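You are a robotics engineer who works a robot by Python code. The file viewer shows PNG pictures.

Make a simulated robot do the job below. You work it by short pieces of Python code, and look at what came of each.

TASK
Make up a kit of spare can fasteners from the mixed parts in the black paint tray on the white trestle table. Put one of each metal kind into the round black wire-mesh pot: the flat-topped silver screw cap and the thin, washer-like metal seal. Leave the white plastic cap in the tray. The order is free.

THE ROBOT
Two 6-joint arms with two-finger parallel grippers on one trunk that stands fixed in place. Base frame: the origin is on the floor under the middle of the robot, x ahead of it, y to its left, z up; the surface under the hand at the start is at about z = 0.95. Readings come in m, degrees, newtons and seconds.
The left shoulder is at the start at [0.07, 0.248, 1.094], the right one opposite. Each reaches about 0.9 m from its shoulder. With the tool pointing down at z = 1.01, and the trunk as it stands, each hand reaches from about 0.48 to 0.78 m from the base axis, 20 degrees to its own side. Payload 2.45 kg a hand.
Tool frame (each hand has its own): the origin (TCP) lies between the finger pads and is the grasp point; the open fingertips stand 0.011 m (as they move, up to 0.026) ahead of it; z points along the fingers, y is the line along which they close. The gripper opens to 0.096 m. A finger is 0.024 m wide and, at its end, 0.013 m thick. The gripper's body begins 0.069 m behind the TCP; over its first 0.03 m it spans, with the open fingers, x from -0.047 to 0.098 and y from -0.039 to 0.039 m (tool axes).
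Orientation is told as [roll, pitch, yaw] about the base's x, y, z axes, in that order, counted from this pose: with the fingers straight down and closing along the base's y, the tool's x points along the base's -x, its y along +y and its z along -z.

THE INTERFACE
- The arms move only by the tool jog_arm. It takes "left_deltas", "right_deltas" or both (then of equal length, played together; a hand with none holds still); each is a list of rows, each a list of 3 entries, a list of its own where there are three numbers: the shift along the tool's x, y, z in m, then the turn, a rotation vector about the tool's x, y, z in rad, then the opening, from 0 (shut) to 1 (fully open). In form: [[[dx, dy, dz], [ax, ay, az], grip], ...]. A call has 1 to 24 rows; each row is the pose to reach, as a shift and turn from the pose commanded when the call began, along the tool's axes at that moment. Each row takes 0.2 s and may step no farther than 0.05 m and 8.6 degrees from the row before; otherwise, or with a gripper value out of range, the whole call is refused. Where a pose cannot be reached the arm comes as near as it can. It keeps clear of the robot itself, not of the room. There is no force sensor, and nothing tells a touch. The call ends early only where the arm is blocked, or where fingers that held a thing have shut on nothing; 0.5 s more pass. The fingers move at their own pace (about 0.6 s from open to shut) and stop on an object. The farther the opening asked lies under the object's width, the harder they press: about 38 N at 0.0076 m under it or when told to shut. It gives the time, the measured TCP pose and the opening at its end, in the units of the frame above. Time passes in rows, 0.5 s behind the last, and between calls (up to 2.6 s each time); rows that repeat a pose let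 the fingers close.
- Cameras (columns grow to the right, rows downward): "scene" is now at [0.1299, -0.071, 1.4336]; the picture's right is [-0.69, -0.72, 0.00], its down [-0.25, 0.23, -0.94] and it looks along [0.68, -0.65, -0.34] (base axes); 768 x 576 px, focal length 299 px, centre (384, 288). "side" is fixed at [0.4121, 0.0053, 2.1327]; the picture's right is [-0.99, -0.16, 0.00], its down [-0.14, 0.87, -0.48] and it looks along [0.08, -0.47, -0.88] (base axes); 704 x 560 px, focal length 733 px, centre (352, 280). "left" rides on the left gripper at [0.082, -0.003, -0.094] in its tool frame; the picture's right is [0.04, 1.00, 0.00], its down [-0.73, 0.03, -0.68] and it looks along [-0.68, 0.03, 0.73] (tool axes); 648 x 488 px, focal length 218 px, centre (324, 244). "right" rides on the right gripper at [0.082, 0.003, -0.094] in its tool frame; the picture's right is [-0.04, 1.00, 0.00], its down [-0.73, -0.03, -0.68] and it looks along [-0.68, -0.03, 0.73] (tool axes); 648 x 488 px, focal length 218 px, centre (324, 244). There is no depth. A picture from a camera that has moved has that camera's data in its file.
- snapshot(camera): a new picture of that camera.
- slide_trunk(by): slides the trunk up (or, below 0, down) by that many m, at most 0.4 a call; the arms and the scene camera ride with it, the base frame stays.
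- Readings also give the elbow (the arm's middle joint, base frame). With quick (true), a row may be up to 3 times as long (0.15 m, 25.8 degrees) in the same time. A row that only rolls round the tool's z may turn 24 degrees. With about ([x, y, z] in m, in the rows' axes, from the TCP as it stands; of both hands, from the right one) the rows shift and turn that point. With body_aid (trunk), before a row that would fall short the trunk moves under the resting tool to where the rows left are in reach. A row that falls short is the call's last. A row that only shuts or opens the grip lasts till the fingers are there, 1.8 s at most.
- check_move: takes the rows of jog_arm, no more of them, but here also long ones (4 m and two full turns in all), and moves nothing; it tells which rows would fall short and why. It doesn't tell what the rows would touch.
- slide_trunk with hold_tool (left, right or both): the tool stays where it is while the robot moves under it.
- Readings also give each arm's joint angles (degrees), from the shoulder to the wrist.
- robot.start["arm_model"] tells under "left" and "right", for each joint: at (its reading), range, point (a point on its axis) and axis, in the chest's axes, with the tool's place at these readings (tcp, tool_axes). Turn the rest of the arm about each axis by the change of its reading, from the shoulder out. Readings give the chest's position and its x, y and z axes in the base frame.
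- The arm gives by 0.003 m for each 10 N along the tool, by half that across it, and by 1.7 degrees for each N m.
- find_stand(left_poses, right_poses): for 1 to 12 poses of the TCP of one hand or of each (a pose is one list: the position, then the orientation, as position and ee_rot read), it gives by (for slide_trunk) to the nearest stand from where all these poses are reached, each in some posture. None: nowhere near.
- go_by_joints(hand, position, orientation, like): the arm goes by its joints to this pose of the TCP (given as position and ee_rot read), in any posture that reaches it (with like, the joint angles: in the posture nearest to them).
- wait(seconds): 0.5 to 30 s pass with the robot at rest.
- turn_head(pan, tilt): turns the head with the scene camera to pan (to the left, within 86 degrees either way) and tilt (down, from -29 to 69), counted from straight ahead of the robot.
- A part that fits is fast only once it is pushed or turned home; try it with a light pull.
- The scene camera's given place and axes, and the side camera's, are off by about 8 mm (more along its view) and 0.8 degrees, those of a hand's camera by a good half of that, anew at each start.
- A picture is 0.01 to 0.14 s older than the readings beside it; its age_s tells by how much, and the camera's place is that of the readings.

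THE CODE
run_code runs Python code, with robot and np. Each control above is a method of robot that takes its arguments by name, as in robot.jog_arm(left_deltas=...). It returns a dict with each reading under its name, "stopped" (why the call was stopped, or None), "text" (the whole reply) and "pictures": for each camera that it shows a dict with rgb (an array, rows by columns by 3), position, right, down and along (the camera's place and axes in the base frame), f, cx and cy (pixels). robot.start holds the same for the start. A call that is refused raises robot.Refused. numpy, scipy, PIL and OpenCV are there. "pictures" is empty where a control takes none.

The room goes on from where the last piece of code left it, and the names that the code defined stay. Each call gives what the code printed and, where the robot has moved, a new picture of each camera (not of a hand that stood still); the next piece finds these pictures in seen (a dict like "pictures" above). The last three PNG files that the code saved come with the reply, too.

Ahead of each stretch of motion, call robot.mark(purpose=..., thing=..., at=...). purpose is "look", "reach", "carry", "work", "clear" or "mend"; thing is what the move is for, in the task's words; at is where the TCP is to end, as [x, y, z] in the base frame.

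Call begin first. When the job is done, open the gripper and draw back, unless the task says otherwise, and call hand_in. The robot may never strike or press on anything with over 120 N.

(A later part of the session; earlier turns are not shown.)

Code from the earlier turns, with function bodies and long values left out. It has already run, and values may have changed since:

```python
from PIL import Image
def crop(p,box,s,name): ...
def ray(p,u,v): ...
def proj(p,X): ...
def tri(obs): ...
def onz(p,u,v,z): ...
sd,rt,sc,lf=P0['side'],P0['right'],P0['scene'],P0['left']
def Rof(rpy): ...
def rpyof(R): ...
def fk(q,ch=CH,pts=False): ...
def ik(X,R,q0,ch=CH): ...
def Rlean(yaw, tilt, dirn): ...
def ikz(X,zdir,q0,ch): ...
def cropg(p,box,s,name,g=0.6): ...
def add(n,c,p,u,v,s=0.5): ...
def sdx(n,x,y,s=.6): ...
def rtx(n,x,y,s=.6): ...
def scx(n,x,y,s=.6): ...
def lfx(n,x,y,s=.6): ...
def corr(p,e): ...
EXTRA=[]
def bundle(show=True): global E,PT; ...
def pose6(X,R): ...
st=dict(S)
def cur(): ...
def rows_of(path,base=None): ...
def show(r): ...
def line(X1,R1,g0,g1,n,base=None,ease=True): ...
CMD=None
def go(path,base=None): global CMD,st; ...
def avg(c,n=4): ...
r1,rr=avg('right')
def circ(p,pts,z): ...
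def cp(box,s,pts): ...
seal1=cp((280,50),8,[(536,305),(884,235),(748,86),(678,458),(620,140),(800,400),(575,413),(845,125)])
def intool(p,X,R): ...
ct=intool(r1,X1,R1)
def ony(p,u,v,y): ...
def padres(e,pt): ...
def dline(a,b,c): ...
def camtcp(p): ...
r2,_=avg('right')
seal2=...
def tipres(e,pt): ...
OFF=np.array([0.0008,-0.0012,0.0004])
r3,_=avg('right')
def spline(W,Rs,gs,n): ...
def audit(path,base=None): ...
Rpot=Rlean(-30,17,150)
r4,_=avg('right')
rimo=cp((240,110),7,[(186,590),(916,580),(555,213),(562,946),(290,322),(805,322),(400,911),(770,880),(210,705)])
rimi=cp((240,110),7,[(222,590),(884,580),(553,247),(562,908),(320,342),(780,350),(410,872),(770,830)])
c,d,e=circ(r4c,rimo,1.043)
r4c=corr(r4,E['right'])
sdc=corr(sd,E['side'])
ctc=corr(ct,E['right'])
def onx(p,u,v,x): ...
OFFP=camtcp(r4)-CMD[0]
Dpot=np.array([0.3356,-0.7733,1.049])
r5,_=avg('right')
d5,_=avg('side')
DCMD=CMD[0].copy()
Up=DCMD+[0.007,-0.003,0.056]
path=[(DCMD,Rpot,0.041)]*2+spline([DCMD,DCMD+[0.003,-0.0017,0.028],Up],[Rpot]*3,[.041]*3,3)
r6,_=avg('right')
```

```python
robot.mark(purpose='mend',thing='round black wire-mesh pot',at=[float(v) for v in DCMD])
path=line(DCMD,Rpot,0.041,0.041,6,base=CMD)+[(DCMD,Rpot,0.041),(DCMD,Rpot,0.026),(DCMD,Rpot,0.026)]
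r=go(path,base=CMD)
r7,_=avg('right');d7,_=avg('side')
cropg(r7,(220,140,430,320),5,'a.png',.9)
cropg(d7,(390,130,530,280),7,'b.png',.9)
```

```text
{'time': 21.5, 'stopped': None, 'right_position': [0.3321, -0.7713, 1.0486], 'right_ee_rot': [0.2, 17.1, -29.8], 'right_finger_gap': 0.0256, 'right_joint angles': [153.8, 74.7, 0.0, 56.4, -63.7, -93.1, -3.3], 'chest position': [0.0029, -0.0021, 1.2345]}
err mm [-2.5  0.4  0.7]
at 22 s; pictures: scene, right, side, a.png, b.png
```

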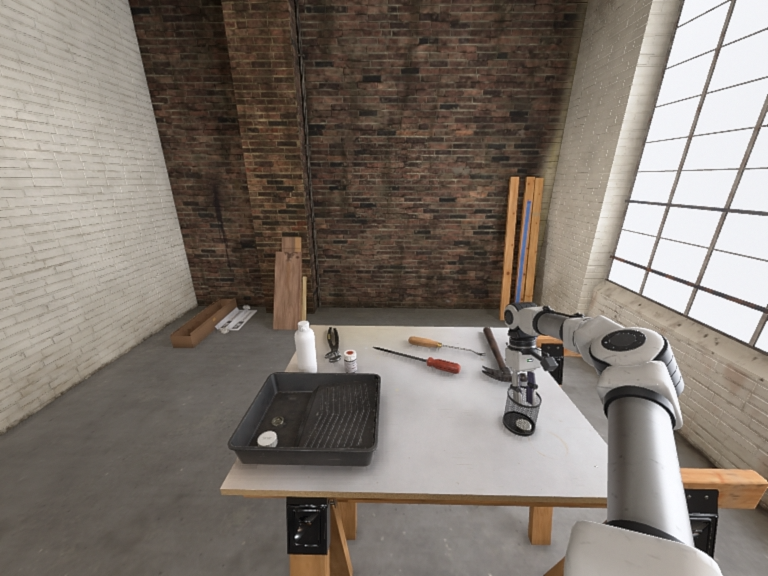

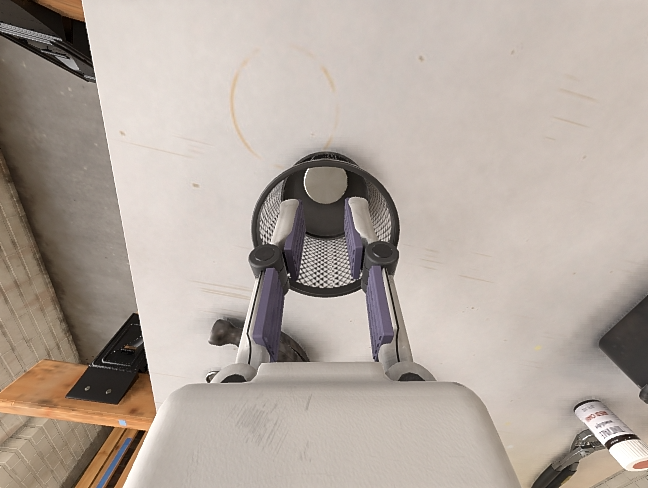

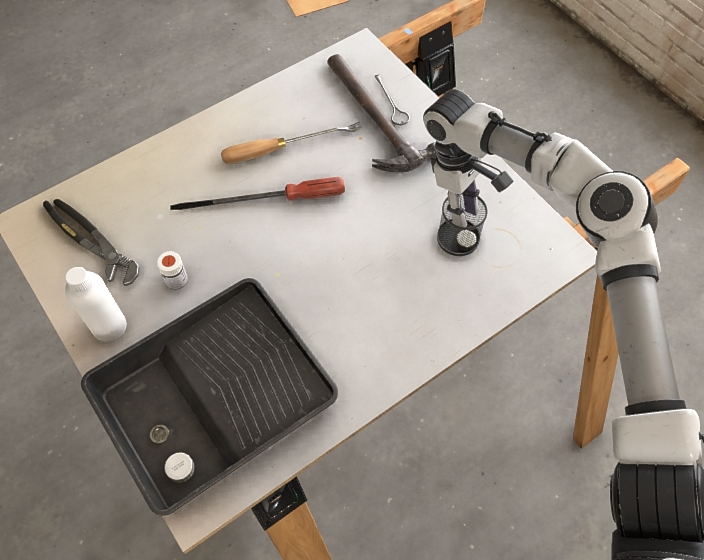

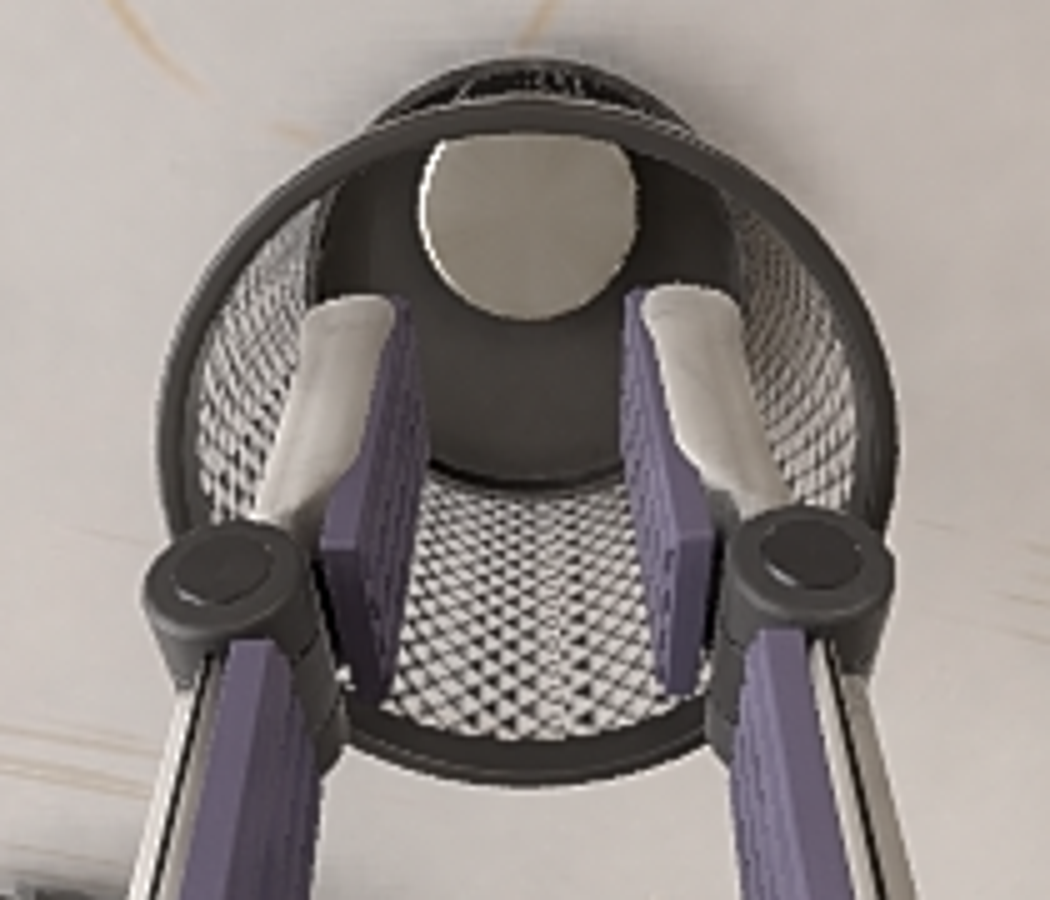

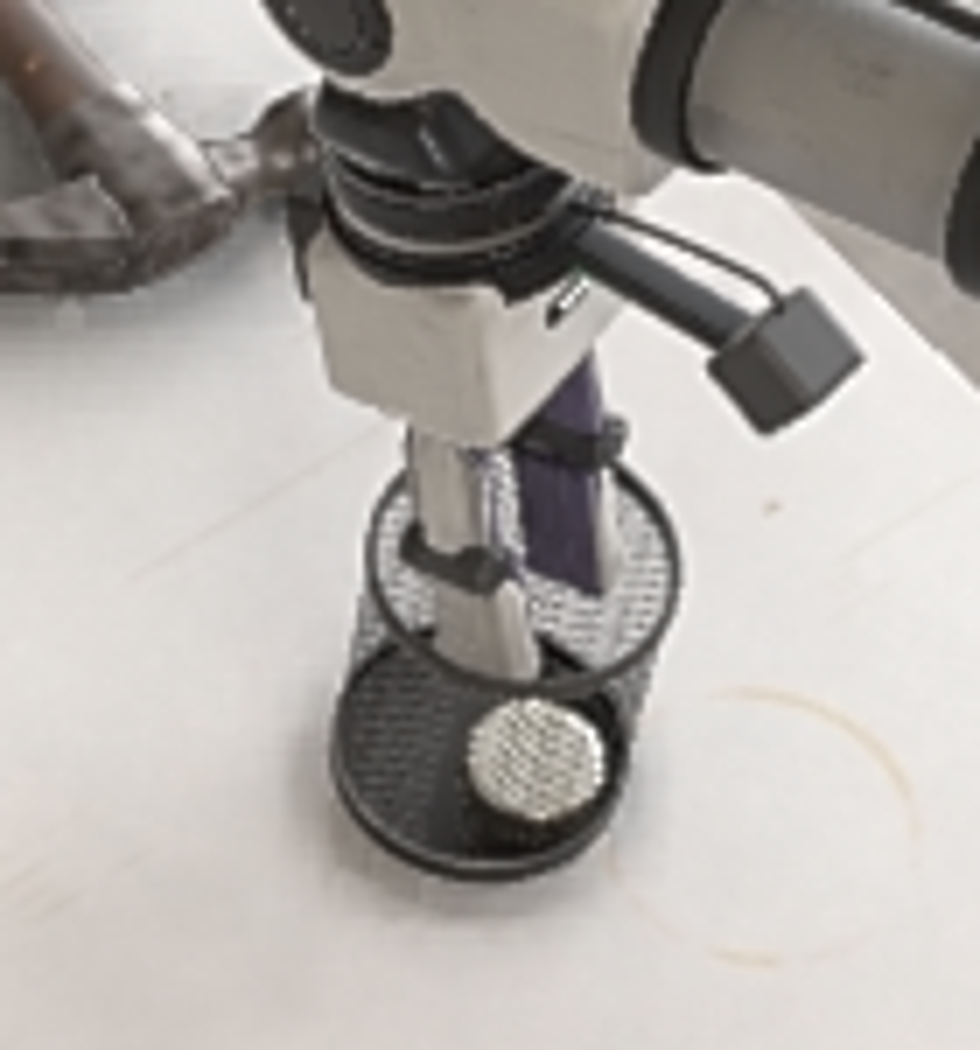

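```python
seal3=cp((375,80),10,[(131,630),(949,365),(720,178),(385,832),(300,372),(700,735),(200,772),(890,236),(500,230),(870,600)])
for z in (0.961,0.962,0.963):
    print([circ(corr(p,E['right']),pts,z)[:2] for p,pts in ((r1,seal1),(r2,seal2),(r3,seal3))])
Rseal=Rlean(-3,11,-3)
Gseal=np.array([0.785+0.002,-0.304,0.9595])-0.0258*Rseal[:,2];print(Gseal)
Aseal=Gseal-OFF+[-0.002,0,0.022]
robot.mark(purpose='reach',thing='thin, washer-like metal seal',at=[float(v) for v in Gseal])
p1=[(DCMD+[0.002,-0.001,0.015],Rpot,.026),(DCMD+[0.005,-0.003,0.038],Rpot,.026)]
p2=spline([p1[-1][0],DCMD+[0.02,0.003,0.066],[0.54,-0.63,1.122],[0.71,-0.40,1.105],Aseal+[-0.008,-0.006,0.04],Aseal],[Rpot,Rof([0,16.5,-29.5]),Rof([0,5,-21]),Rof([0,-7,-8]),Rseal,Rseal],[.026,.026,.044,.044,.044,.044],21)
path=p1+p2;audit(path)
r=go(path,base=CMD)
r8,_=avg('right')
print(camtcp(r8),cur()[0],CMD[0],fk(st['right_joint angles'],np.array(st['chest position']))[0])
cropg(r8,(255,130,395,250),8,'a.png',.7)
```

```text
[(array([ 0.7849, -0.3044,  0.961 ]), np.float64(0.030524107904309636)), (array([ 0.7864, -0.3037,  0.961 ]), np.float64(0.030635510948859856)), (array([ 0.7845, -0.3039,  0.961 ]), np.float64(0.030122122133231715))]
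[(array([ 0.7843, -0.3045,  0.962 ]), np.float64(0.030339281570124155)), (array([ 0.7856, -0.3042,  0.962 ]), np.float64(0.03030640960805406)), (array([ 0.7836, -0.3044,  0.962 ]), np.float64(0.029714462537017015))]
[(array([ 0.7836, -0.3047,  0.963 ]), np.float64(0.030154455235937242)), (array([ 0.7849, -0.3046,  0.963 ]), np.float64(0.02997730826730252)), (array([ 0.7826, -0.3049,  0.963 ]), np.float64(0.02930680294085794))]
[ 0.7821 -0.3037  0.9848]
[ 0.337 -0.773  1.063] [ -0.  17. -30.] [154.  73.   0.  56. -63. -94.  -4.] 0.0 step 0.015 0.0
[ 0.34  -0.775  1.086] [ -0.  17. -30.] [154.  71.   0.  54. -61. -96.  -5.] 0.0 step 0.023 0.0
[ 0.347 -0.772  1.105] [  0.  17. -30.] [153.  69.   0.  52. -59. -97.  -6.] 0.0 step 0.021 0.3
[ 0.359 -0.766  1.115] [  0.  16. -29.] [151.  67.   0.  52. -56. -97.  -6.] 0.0 step 0.016 0.6
[ 0.377 -0.757  1.117] [  0.  15. -29.] [149.  64.   0.  52. -53. -95.  -5.] 0.0 step 0.02 1.1
[ 0.401 -0.742  1.118] [  0.  14. -28.] [147.  62.   0.  54. -50. -92.  -4.] 0.0 step 0.028 1.6
[ 0.43  -0.722  1.12 ] [  0.  12. -26.] [144.  58.   0.  55. -46. -89.  -3.] 0.0 step 0.035 2.2
[ 0.463 -0.697  1.121] [  0.  10. -25.] [142.  54.   0.  57. -42. -85.  -2.] 0.0 step 0.041 2.6
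[ 0.498 -0.669  1.122] [  0.   8. -23.] [140.  50.   0.  59. -38. -80.  -1.] 0.0 step 0.045 2.9
[ 0.531 -0.639  1.122] [  0.   6. -22.] [137.  45.   0.  60. -33. -77.  -1.] 0.0 step 0.044 2.8
[ 0.56  -0.609  1.122] [  0.   4. -20.] [135.  41.   0.  61. -30. -73.  -0.] 0.0 step 0.042 2.6
[ 0.588 -0.576  1.121] [  0.   2. -18.] [134.  36.   0.  62. -26. -70.   0.] 0.0 step 0.043 2.7
[ 0.614 -0.541  1.119] [  0.  -0. -16.] [132.  32.   0.  62. -23. -67.   0.] 0.0 step 0.044 2.8
[ 0.64  -0.504  1.117] [  0.  -2. -14.] [130.  27.   0.  62. -19. -64.   0.] 0.0 step 0.044 2.8
[ 0.664 -0.469  1.114] [  0.  -4. -12.] [128.  23.   0.  62. -15. -62.  -0.] 0.0 step 0.043 2.7
[ 0.687 -0.434  1.11 ] [  0.  -5. -10.] [126.  19.   0.  60. -12. -60.  -0.] 0.0 step 0.041 2.5
[ 0.708 -0.403  1.106] [ 0. -7. -8.] [124.  15.   0.  57.  -9. -59.  -1.] 0.0 step 0.038 2.3
[ 0.728 -0.372  1.097] [ 0. -8. -6.] [121.  12.   0.  54.  -6. -59.  -1.] 0.0 step 0.038 2.3
[ 0.747 -0.342  1.082] [  0. -10.  -5.] [118.   9.   0.  51.  -4. -57.  -1.] 0.0 step 0.039 2.3
[ 0.762 -0.319  1.064] [  0. -11.  -3.] [114.   6.   0.  47.  -3. -57.  -1.] 0.0 step 0.032 1.5
[ 0.771 -0.308  1.046] [  0. -11.  -3.] [111.   5.   0.  43.  -2. -57.  -1.] 0.0 step 0.023 0.5
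[ 0.777 -0.304  1.026] [  0. -11.  -3.] [108.   5.   0.  41.  -1. -57.  -1.] 0.0 step 0.021 0.0
[ 0.779 -0.303  1.006] [  0. -11.  -3.] [106.   5.   0.  39.  -1. -56.  -1.] 0.0 step 0.02 0.0
{'time': 27.3, 'stopped': None, 'right_position': [0.7787, -0.3043, 1.0088], 'right_ee_rot': [0.2, -11.1, -2.9], 'right_finger_gap': 0.0441, 'right_joint angles': [106.8, 4.9, 0.0, 40.6, -1.0, -54.8, -1.3], 'chest position': [0.0053, 0.0004, 1.2334]}
err mm [-0.6 -1.8  2.4]
[ 0.7801 -0.3041  1.0084] [ 0.7787 -0.3043  1.0088] [ 0.7793 -0.3025  1.0064] [ 0.7757 -0.3031  1.0121]
at 27 s; pictures: scene, right, side, a.png
```

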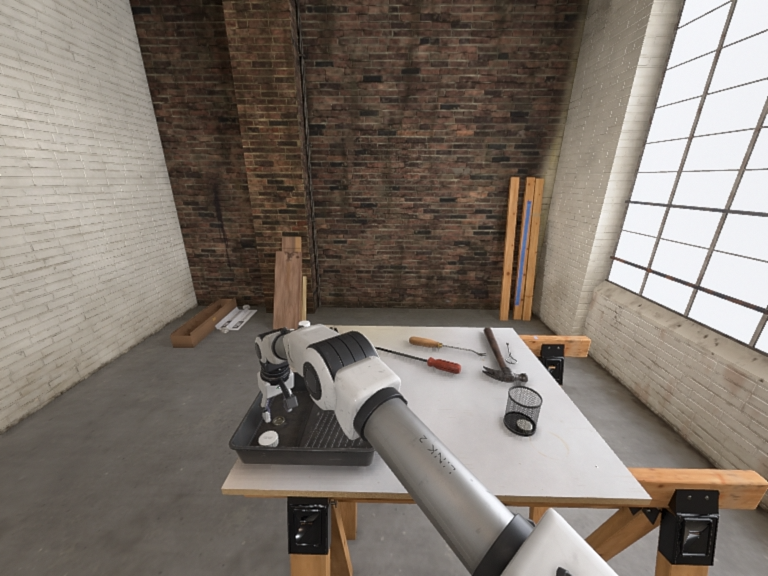

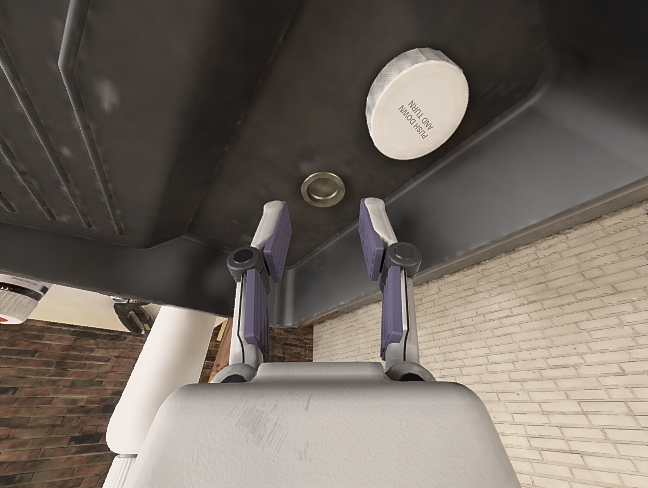

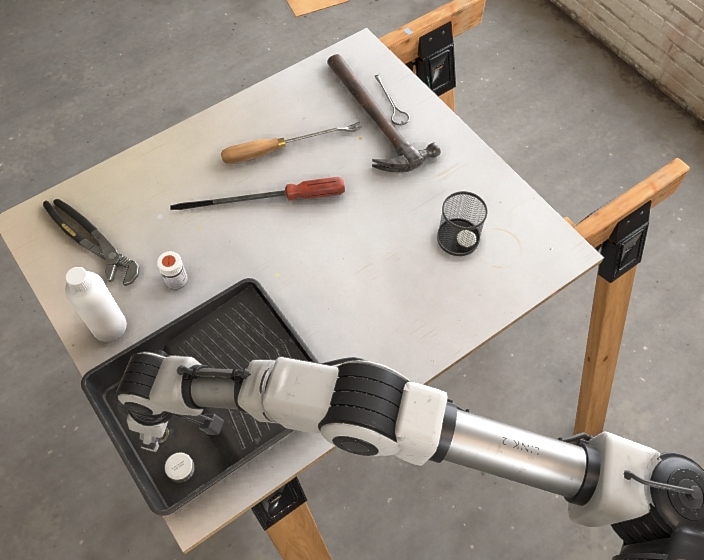

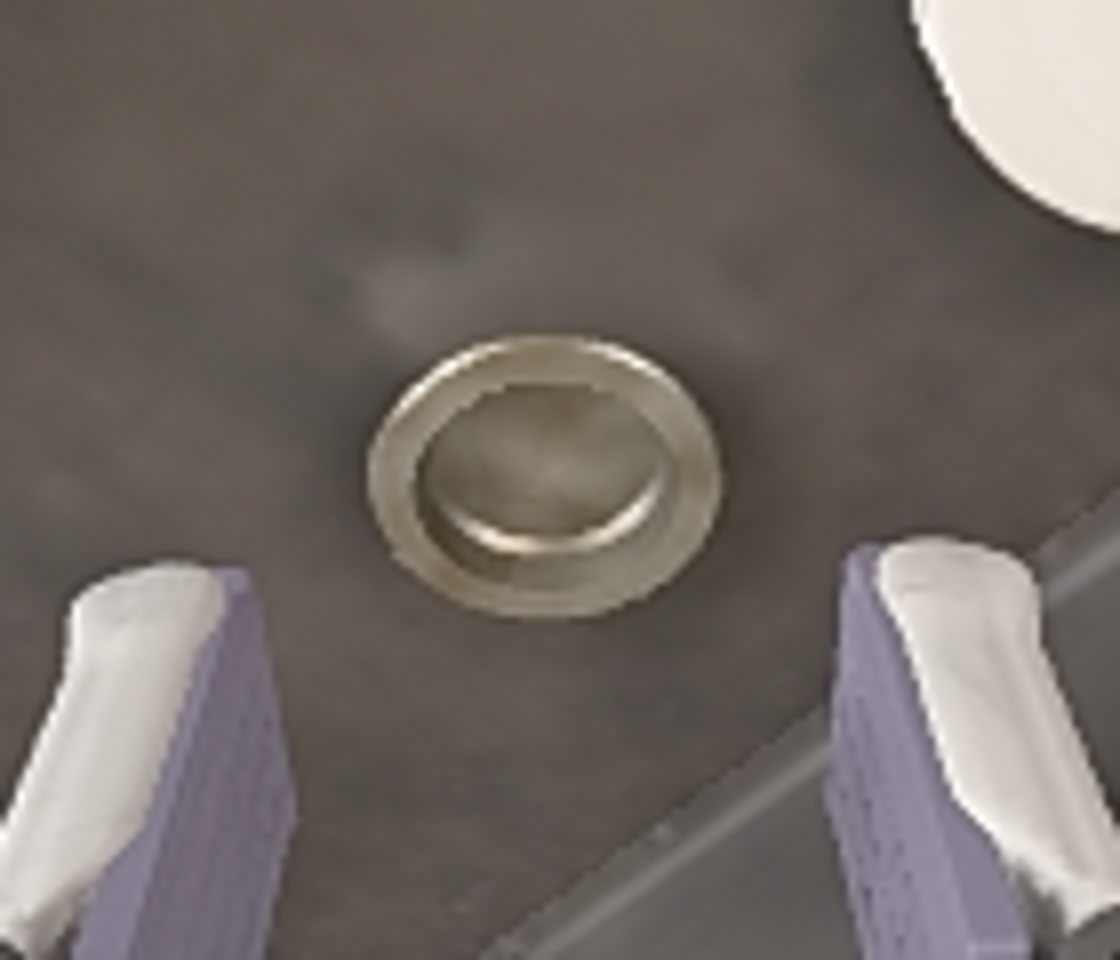

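```python
seal8=cp((255,130),8,[(366,476),(722,478),(545,334),(545,621),(420,375),(668,374),(418,577),(672,578)])
r8c=corr(r8,E['right']);r3c=corr(r3,E['right'])
for z in (0.959,0.960,0.961,0.962,0.963): print(circ(r8c,seal8,z))
cap3=cp((250,160),7,[(318,388),(720,385),(520,497),(515,280),(378,312),(660,310),(378,463),(662,463)])
capb=cp((250,160),7,[(515,146),(375,188),(660,183),(316,275),(722,268)])
for z in (0.967,0.968,0.969,0.970): print('top',circ(r3c,cap3,z))
for z in (0.954,0.955,0.956,0.957): print('bottom',circ(r3c,capb,z))
ctc=corr(ct,E['right'])
for pt in cp((255,130),8,[(248,570),(296,812)]): print(ony(ctc,*pt,-0.022))
for pt in cp((255,130),8,[(846,555),(824,790)]): print(ony(ctc,*pt,0.022))
```

```text
(array([ 0.7866, -0.304 ,  0.959 ]), np.float64(0.031528926391289944), np.float64(0.00013698416116641495))
(array([ 0.7857, -0.3039,  0.96  ]), np.float64(0.03126670857961578), np.float64(0.00013584489982511607))
(array([ 0.7849, -0.3039,  0.961 ]), np.float64(0.03100449076794702), np.float64(0.0001347056384838286))
(array([ 0.7841, -0.3038,  0.962 ]), np.float64(0.03074227295633436), np.float64(0.0001335663771425191))
(array([ 0.7832, -0.3037,  0.963 ]), np.float64(0.03048005514469911), np.float64(0.00013242711580116806))
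top (array([ 0.8343, -0.3503,  0.967 ]), np.float64(0.036353625594222616), np.float64(0.00046941802042818246))
top (array([ 0.8326, -0.3501,  0.968 ]), np.float64(0.035818150228770065), np.float64(0.0004625036678170808))
top (array([ 0.8309, -0.35  ,  0.969 ]), np.float64(0.03528267486326336), np.float64(0.00045558931520597444))
top (array([ 0.8291, -0.3499,  0.97  ]), np.float64(0.0347471994978278), np.float64(0.00044867496259479785))
bottom (array([ 0.8347, -0.3502,  0.954 ]), np.float64(0.037038438648742976), np.float64(0.00022506680447730498))
bottom (array([ 0.8333, -0.3501,  0.955 ]), np.float64(0.03658055429920564), np.float64(0.00022228443645270113))
bottom (array([ 0.8318, -0.35  ,  0.956 ]), np.float64(0.036122669949644116), np.float64(0.00021950206842824105))
bottom (array([ 0.8304, -0.3499,  0.957 ]), np.float64(0.0356647856000637), np.float64(0.0002167197004035036))
[ 0.0133 -0.022   0.0242]
[-0.0105 -0.022   0.0254]
[0.011  0.022  0.0272]
[-0.0124  0.022   0.0286]
at 27 s; pictures: none, as the robot has not moved
```

```python
OFFS=camtcp(r8)-CMD[0]
Gseal=np.array([0.7830,-0.3039,0.9833])
robot.mark(purpose='reach',thing='thin, washer-like metal seal',at=[float(v) for v in Gseal])
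path=line(Gseal-OFFS,Rseal,0.044,0.044,4,base=CMD)+[(Gseal-OFFS,Rseal,0.044)]+[(Gseal-OFFS,Rseal,0.025)]*2
r=go(path,base=CMD)
r9,_=avg('right')
print(camtcp(r9),cur()[0],CMD[0],fk(st['right_joint angles'],np.array(st['chest position']))[0])
cropg(r9,(255,160,395,280),8,'a.png',.7)
```

```text
{'time': 29.4, 'stopped': None, 'right_position': [0.7812, -0.3039, 0.9818], 'right_ee_rot': [0.1, -11.1, -2.9], 'right_finger_gap': 0.0303, 'right_joint angles': [103.1, 4.9, 0.0, 37.4, -0.7, -54.3, -1.5], 'chest position': [0.0053, 0.0005, 1.2334]}
err mm [-0.9 -1.5  0.5]
[ 0.7824 -0.3045  0.9821] [ 0.7812 -0.3039  0.9818] [ 0.7821 -0.3024  0.9813] [ 0.7791 -0.3041  0.9857]
at 29 s; pictures: scene, right, side, a.png
```

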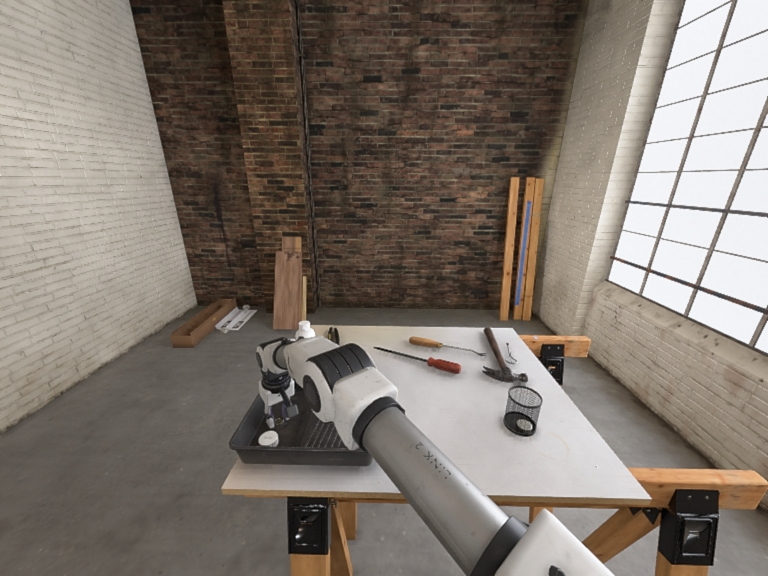

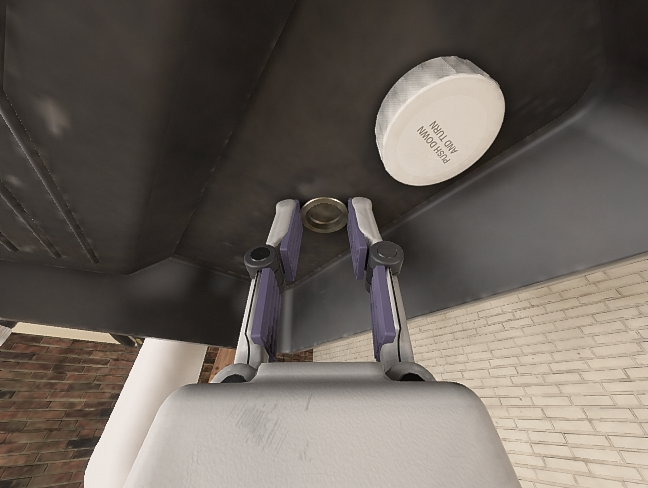

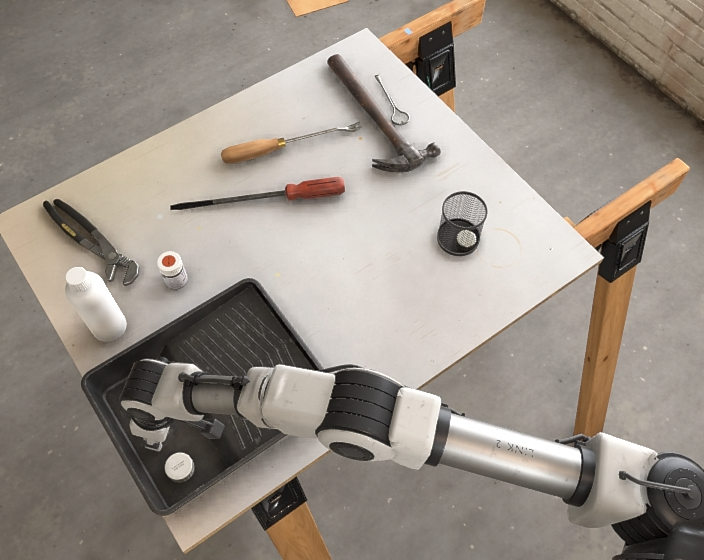

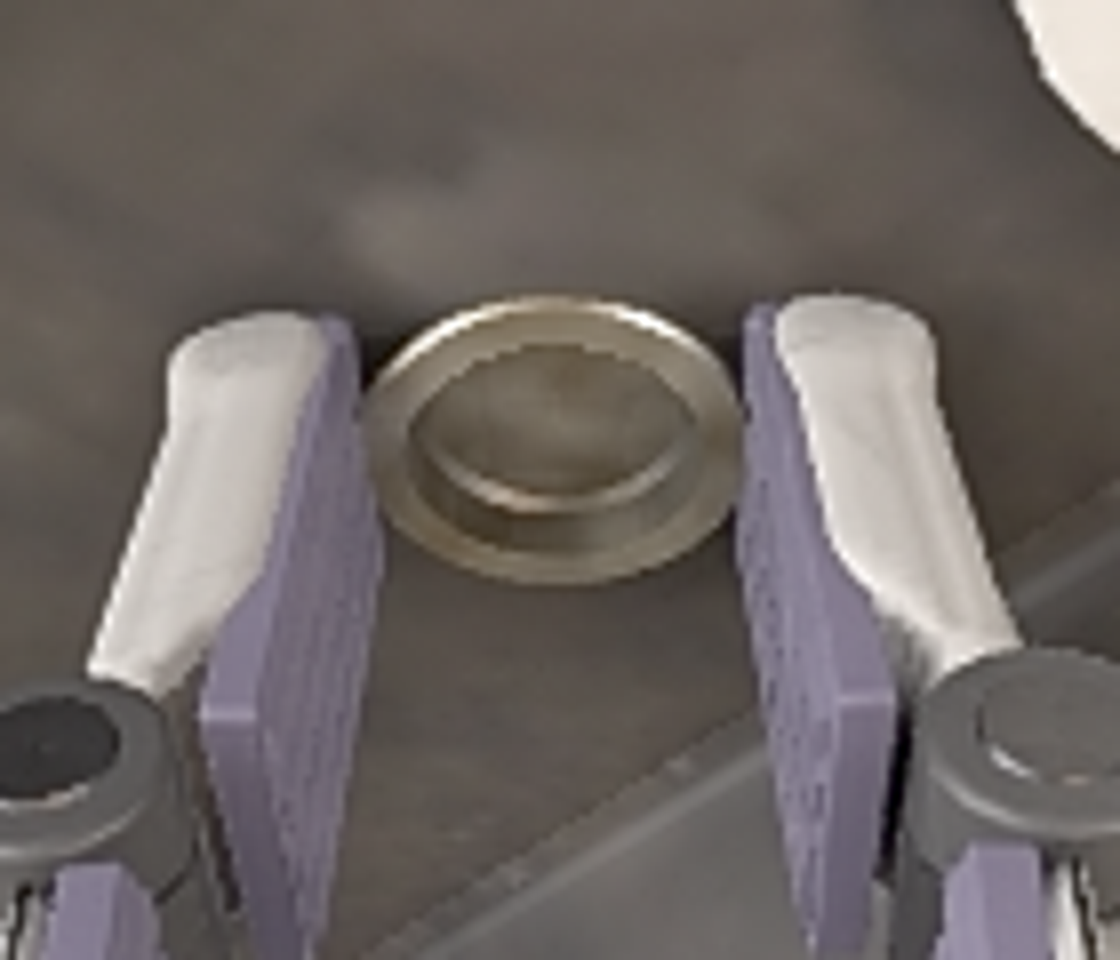

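```python
D2=DCMD+[0.0015,0.0003,0.003]
A2=D2+[0.005,-0.003,0.05]
robot.mark(purpose='carry',thing='thin, washer-like metal seal',at=[float(v) for v in D2])
p1=[(CMD[0]+[-0.001,0,0.010],Rseal,.025)]
p2=spline([p1[0][0],CMD[0]+[-0.014,-0.008,0.075],[0.70,-0.41,1.115],[0.54,-0.635,1.122],A2],[Rseal,Rof([0,-10.5,-3.5]),Rof([0,-6,-9]),Rof([0,5,-21]),Rpot],[.025]*5,20)
path=p1+p2;audit(path)
r=go(path,base=CMD)
r10,_=avg('right')
print(camtcp(r10),cur()[0],CMD[0])
cropg(r10,(240,110,410,280),7,'a.png',.9)
```

```text
[ 0.781 -0.302  0.991] [  0. -11.  -3.] [104.   5.   0.  38.  -1. -55.  -1.] 0.0 step 0.01 0.0
[ 0.779 -0.303  1.013] [  0. -11.  -3.] [107.   5.   0.  40.  -1. -56.  -1.] 0.0 step 0.022 0.1
[ 0.774 -0.306  1.038] [  0. -11.  -3.] [110.   5.   0.  43.  -2. -57.  -1.] 0.0 step 0.026 0.3
[ 0.766 -0.312  1.06 ] [  0. -10.  -4.] [114.   6.   0.  46.  -2. -57.  -1.] 0.0 step 0.024 0.5
[ 0.753 -0.329  1.08 ] [ -0. -10.  -5.] [117.   7.   0.  50.  -4. -58.  -1.] 0.0 step 0.03 1.2
[ 0.733 -0.359  1.1  ] [-0. -8. -6.] [121.  11.   0.  54.  -6. -59.  -1.] 0.0 step 0.041 2.1
[ 0.71  -0.395  1.113] [ 0. -7. -8.] [125.  15.   0.  57.  -9. -60.  -0.] 0.0 step 0.045 2.6
[ 0.687 -0.429  1.116] [  0.  -5. -10.] [127.  19.   0.  60. -12. -61.  -0.] 0.0 step 0.041 2.4
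[ 0.663 -0.466  1.118] [ -0.  -3. -12.] [129.  23.   0.  62. -16. -62.   0.] 0.0 step 0.044 2.5
[ 0.639 -0.505  1.12 ] [  0.  -2. -14.] [131.  28.   0.  62. -20. -65.   0.] 0.0 step 0.046 2.7
[ 0.613 -0.544  1.121] [  0.   0. -16.] [132.  33.   0.  62. -23. -68.   0.] 0.0 step 0.047 2.7
[ 0.586 -0.582  1.122] [  0.   2. -18.] [134.  37.   0.  61. -27. -71.  -0.] 0.0 step 0.047 2.8
[ 0.557 -0.617  1.122] [  0.   4. -20.] [135.  42.   0.  59. -30. -74.  -1.] 0.0 step 0.045 2.7
[ 0.527 -0.647  1.122] [  0.   6. -22.] [137.  46.   0.  58. -34. -78.  -2.] 0.0 step 0.042 2.6
[ 0.496 -0.674  1.12 ] [  0.   8. -23.] [139.  50.   0.  58. -38. -81.  -2.] 0.0 step 0.041 2.5
[ 0.465 -0.699  1.118] [  0.  10. -25.] [142.  54.   0.  57. -42. -84.  -3.] 0.0 step 0.04 2.4
[ 0.435 -0.72   1.114] [  0.  11. -26.] [144.  58.   0.  56. -46. -87.  -3.] 0.0 step 0.037 2.3
[ 0.406 -0.738  1.11 ] [  0.  13. -27.] [147.  62.   0.  55. -50. -90.  -4.] 0.0 step 0.034 2.1
[ 0.381 -0.753  1.107] [ -0.  15. -29.] [150.  65.   0.  54. -54. -93.  -5.] 0.0 step 0.03 1.8
[ 0.359 -0.765  1.104] [ -0.  16. -29.] [152.  68.   0.  53. -58. -96.  -5.] 0.0 step 0.025 1.5
[ 0.341 -0.774  1.101] [ -0.  17. -30.] [155.  70.   0.  52. -61. -98.  -6.] 0.0 step 0.02 1.2
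{'time': 34.1, 'stopped': None, 'right_position': [0.3403, -0.7771, 1.1001], 'right_ee_rot': [0.2, 16.8, -30.1], 'right_finger_gap': 0.0303, 'right_joint angles': [154.4, 70.3, 0.0, 52.4, -60.8, -97.6, -5.4], 'chest position': [0.003, -0.0023, 1.2346]}
err mm [-0.8 -2.7 -0.8]
[ 0.3411 -0.7762  1.0997] [ 0.3403 -0.7771  1.1001] [ 0.3411 -0.7744  1.1009]
at 34 s; pictures: scene, right, side, a.png
```

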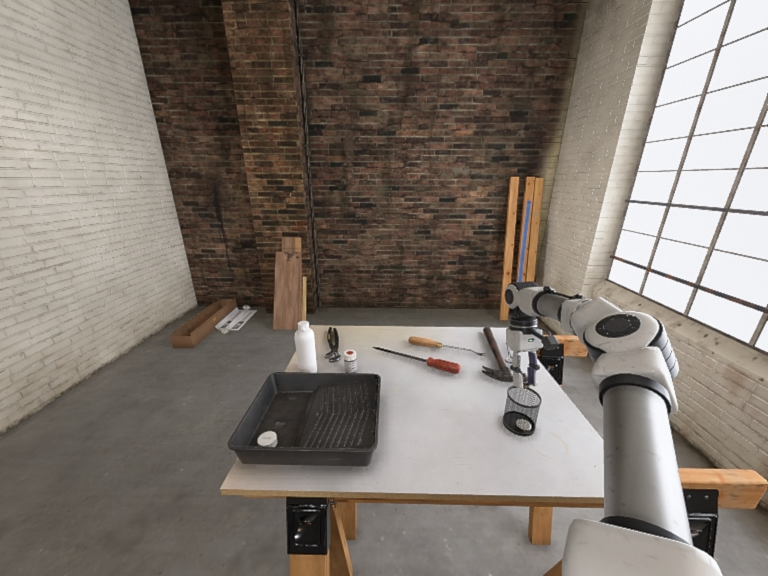

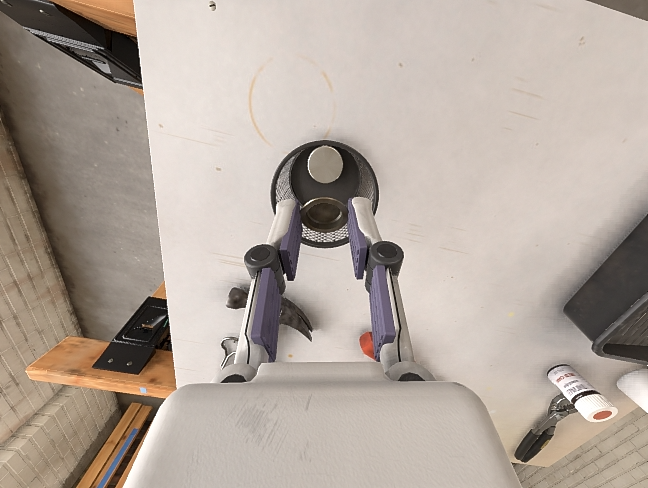

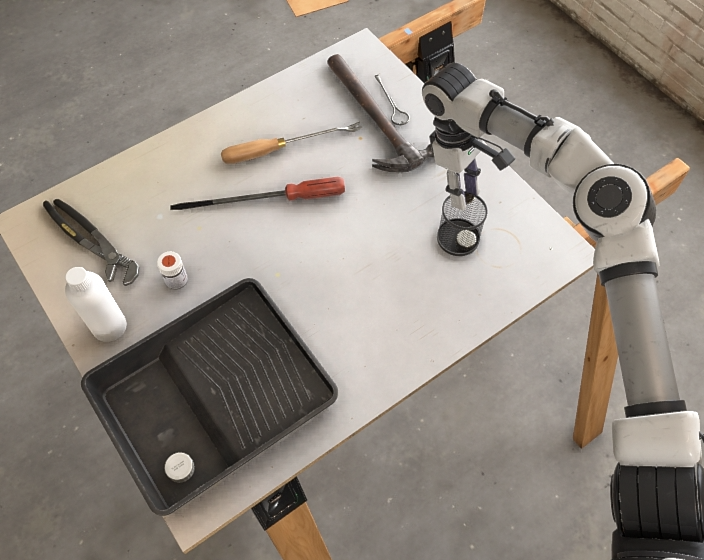

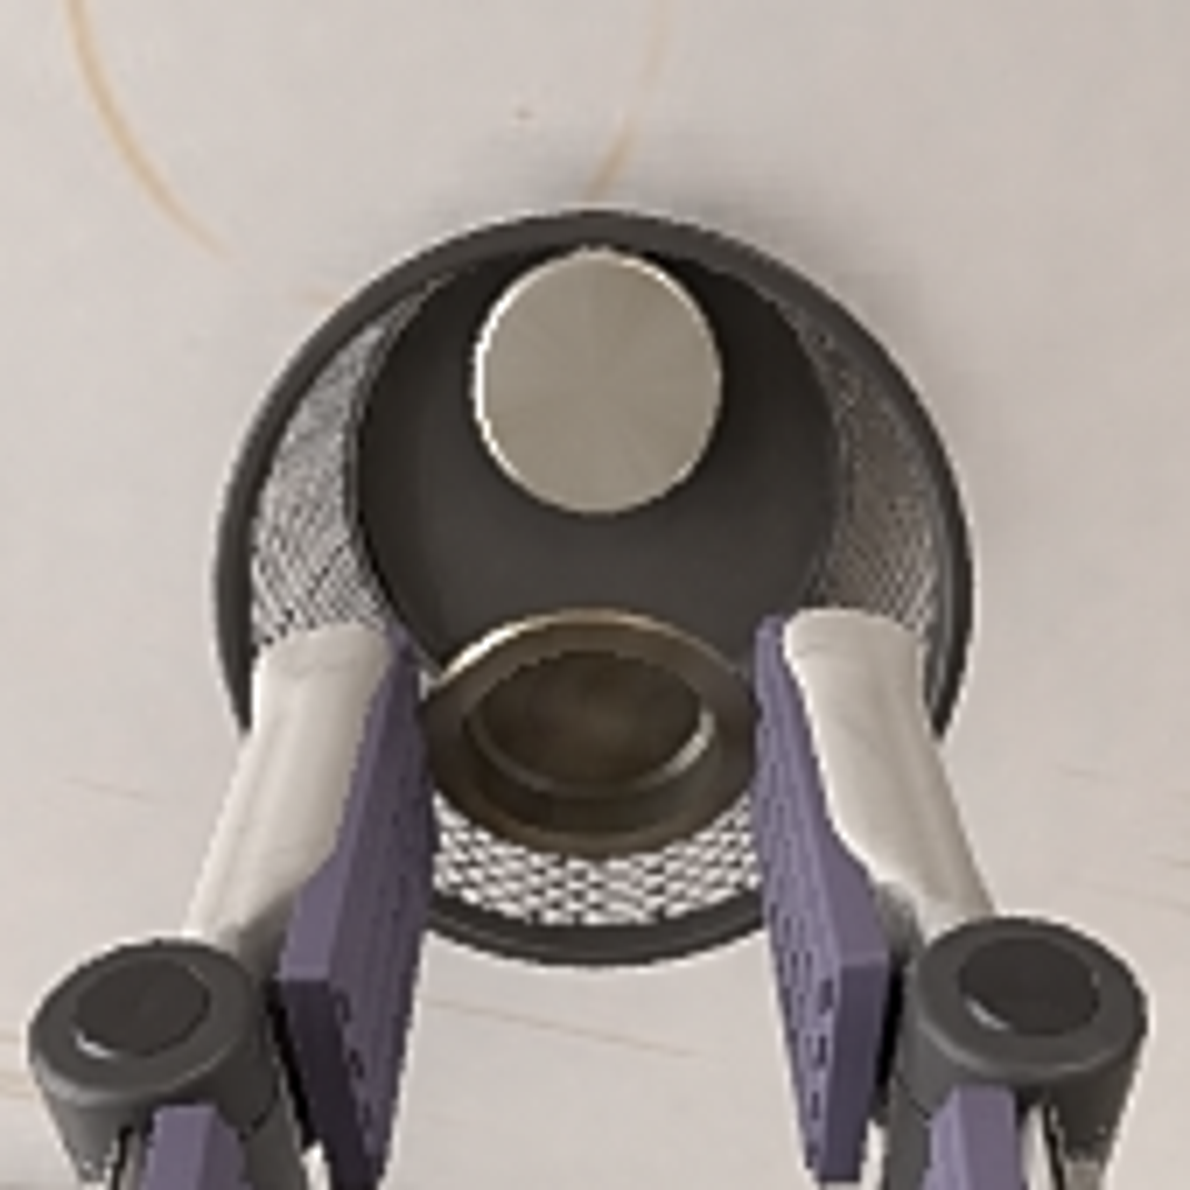

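```python
c,d,e=circ(corr(r10,E['right']),cp((240,110),7,[(213,595),(974,585),(592,208),(595,969),(325,320),(860,322),(430,930),(750,935)]),1.0434);print(c,d,e)
off=camtcp(r10)-CMD[0]
D2=np.r_[c[:2],1.050]+[0.0005,-0.0003,0]-off;print(D2)
robot.mark(purpose='carry',thing='thin, washer-like metal seal',at=[float(v) for v in D2+off])
r=go(line(D2,Rpot,.025,.025,4,base=CMD),base=CMD)
robot.mark(purpose='clear',thing='thin, washer-like metal seal',at=[float(v) for v in D2+off])
r=go([(D2,Rpot,0.035)]*2,base=CMD)
r11,_=avg('right');d11,_=avg('side')
cropg(r11,(220,140,430,320),5,'a.png',.9)
cropg(d11,(390,130,530,280),7,'b.png',.9)
```

```text
[ 0.334  -0.771   1.0434] 0.08237697114929131 0.00012121872554254395
[ 0.3345 -0.7695  1.0512]
{'time': 36.0, 'stopped': None, 'right_position': [0.3331, -0.7719, 1.0509], 'right_ee_rot': [0.2, 16.7, -30.2], 'right_finger_gap': 0.0303, 'right_joint angles': [156.0, 75.4, 0.0, 57.5, -65.5, -93.9, -1.9], 'chest position': [0.003, -0.0022, 1.2346]}
err mm [-1.4 -2.4 -0.3]
{'time': 36.7, 'stopped': None, 'right_position': [0.333, -0.7718, 1.0505], 'right_ee_rot': [0.1, 17.0, -30.1], 'right_finger_gap': 0.0342, 'right_joint angles': [155.7, 75.3, 0.0, 57.4, -65.2, -93.9, -2.1], 'chest position': [0.003, -0.0021, 1.2346]}
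err mm [-1.5 -2.3 -0.7]
at 37 s; pictures: scene, right, side, a.png, b.png
```

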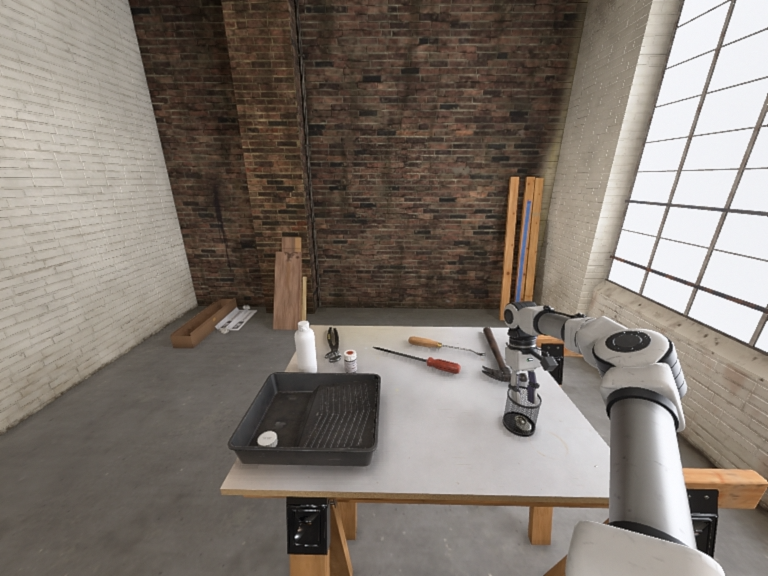

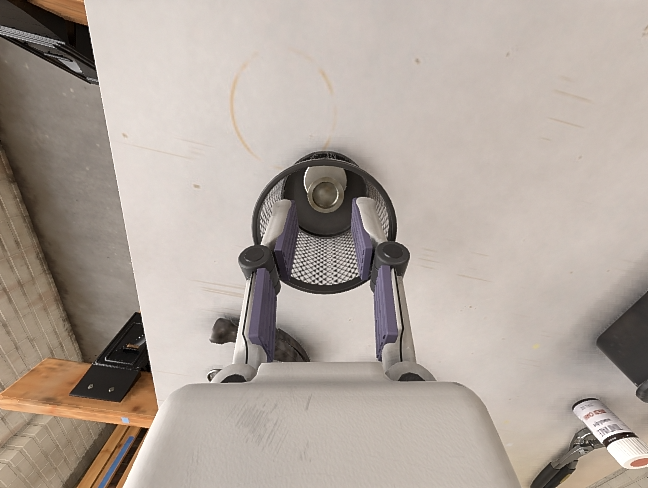

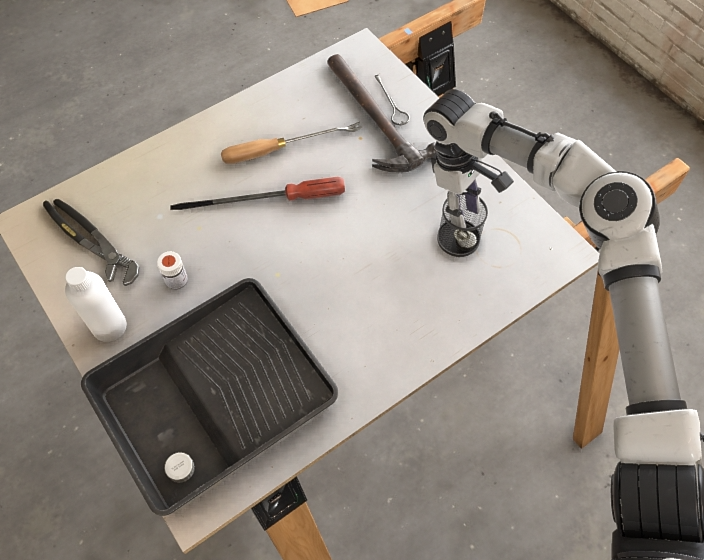

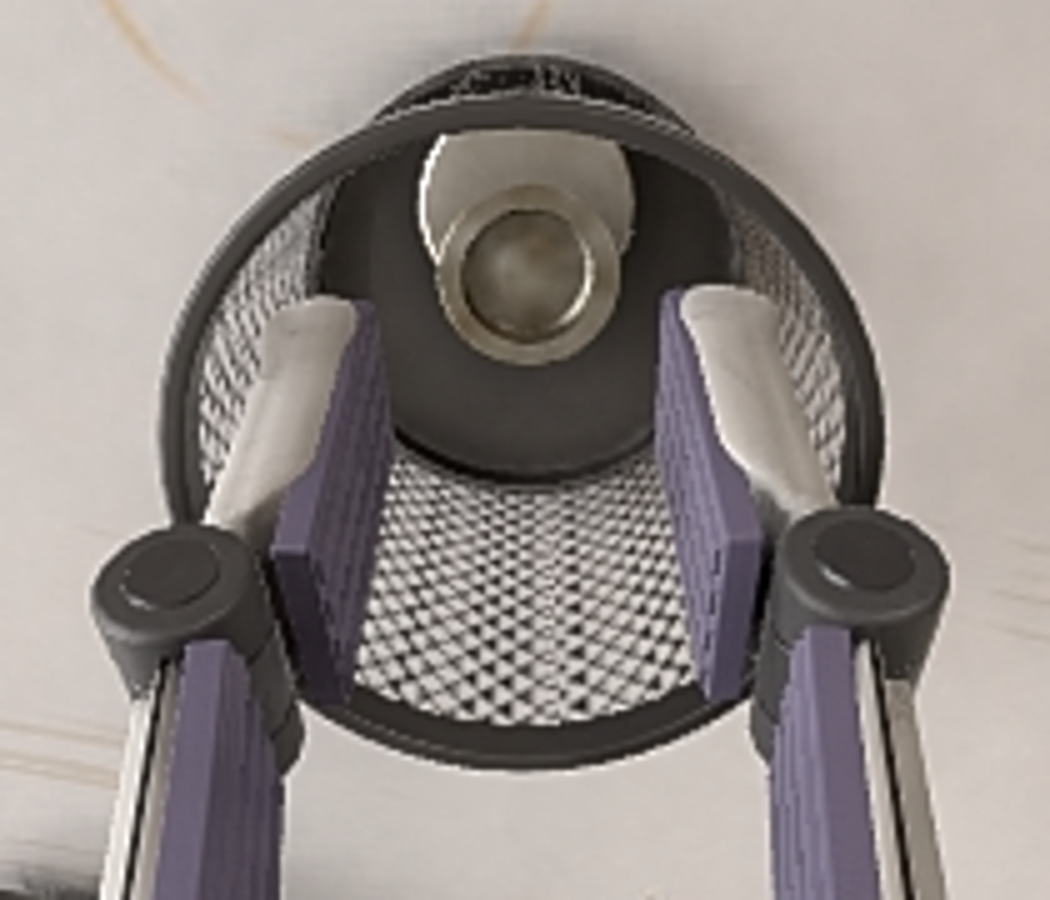

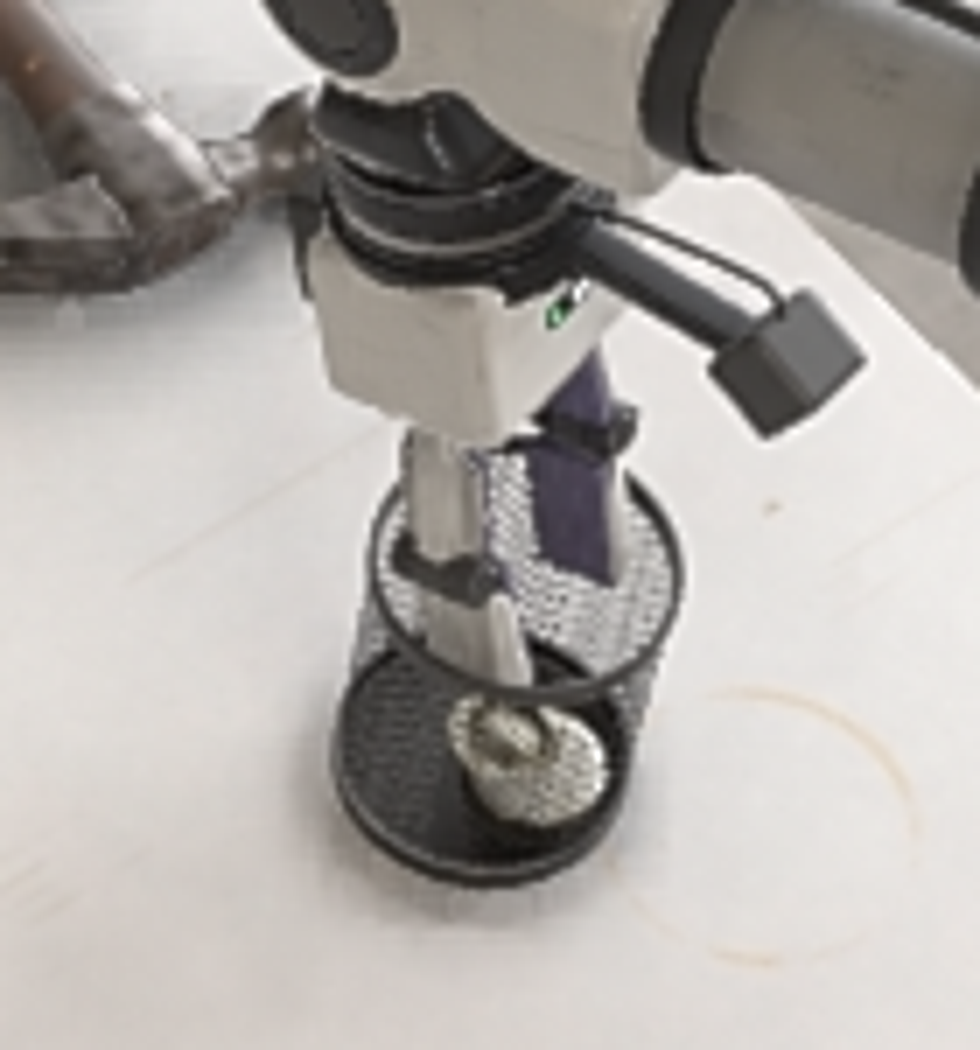

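```python
End=D2+[0.085,0.065,0.135]
robot.mark(purpose='clear',thing='round black wire-mesh pot',at=[float(v) for v in End])
path=[(D2+[0.0002,0,0.002],Rpot,.027),(D2+[0.0015,-0.001,0.016],Rpot,.027),(D2+[0.004,-0.002,0.04],Rpot,.027),(D2+[0.009,-0.002,0.066],Rpot,.027),
      (D2+[0.024,0.011,0.093],Rof([0,16.5,-29.5]),.04),(D2+[0.047,0.031,0.115],Rof([0,15.7,-28.5]),.07),(D2+[0.07,0.052,0.129],Rof([0,15,-27.5]),.096),(End,Rof([0,14.5,-27]),.096)]
audit(path)
r=go(path,base=CMD)
r12,_=avg('right');d12,_=avg('side')
cropg(d12,(410,170,520,280),9,'a.png',1)
Image.fromarray(np.clip(np.abs(d12['rgb']-sd['rgb'])*3,0,255).astype(np.uint8)).save('b.png')
```

```text
[ 0.335 -0.77   1.053] [ -0.  17. -30.] [155.  75.   0.  57. -65. -94.  -2.] 0.0 step 0.002 0.0
[ 0.336 -0.771  1.067] [ -0.  17. -30.] [156.  74.   0.  56. -64. -95.  -3.] 0.0 step 0.014 0.0
[ 0.338 -0.772  1.091] [ -0.  17. -30.] [156.  72.   0.  55. -63. -97.  -4.] 0.0 step 0.024 0.0
[ 0.343 -0.772  1.117] [ -0.  17. -30.] [155.  69.   0.  52. -60. -99.  -5.] 0.0 step 0.026 0.0
[ 0.358 -0.759  1.144] [  0.  17. -29.] [ 156.   66.    0.   53.  -58. -100.   -4.] 0.0 step 0.034 0.7
[ 0.381 -0.739  1.166] [  0.  16. -28.] [ 154.   62.    0.   54.  -54. -100.   -3.] 0.0 step 0.038 1.3
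[ 0.404 -0.718  1.18 ] [  0.  15. -28.] [153.  58.   0.  55. -50. -99.  -2.] 0.0 step 0.034 1.2
[ 0.419 -0.705  1.186] [ -0.  15. -27.] [151.  56.   0.  56. -47. -98.  -1.] 0.0 step 0.021 0.7
{'time': 38.9, 'stopped': None, 'right_position': [0.4168, -0.704, 1.1879], 'right_ee_rot': [-0.1, 14.6, -27.0], 'right_finger_gap': 0.0957, 'right_joint angles': [152.6, 56.3, 0.0, 56.7, -48.3, -97.8, -0.4], 'chest position': [0.0034, -0.0019, 1.2346]}
err mm [-2.7  0.5  1.7]
at 39 s; pictures: scene, right, side, a.png, b.png
```

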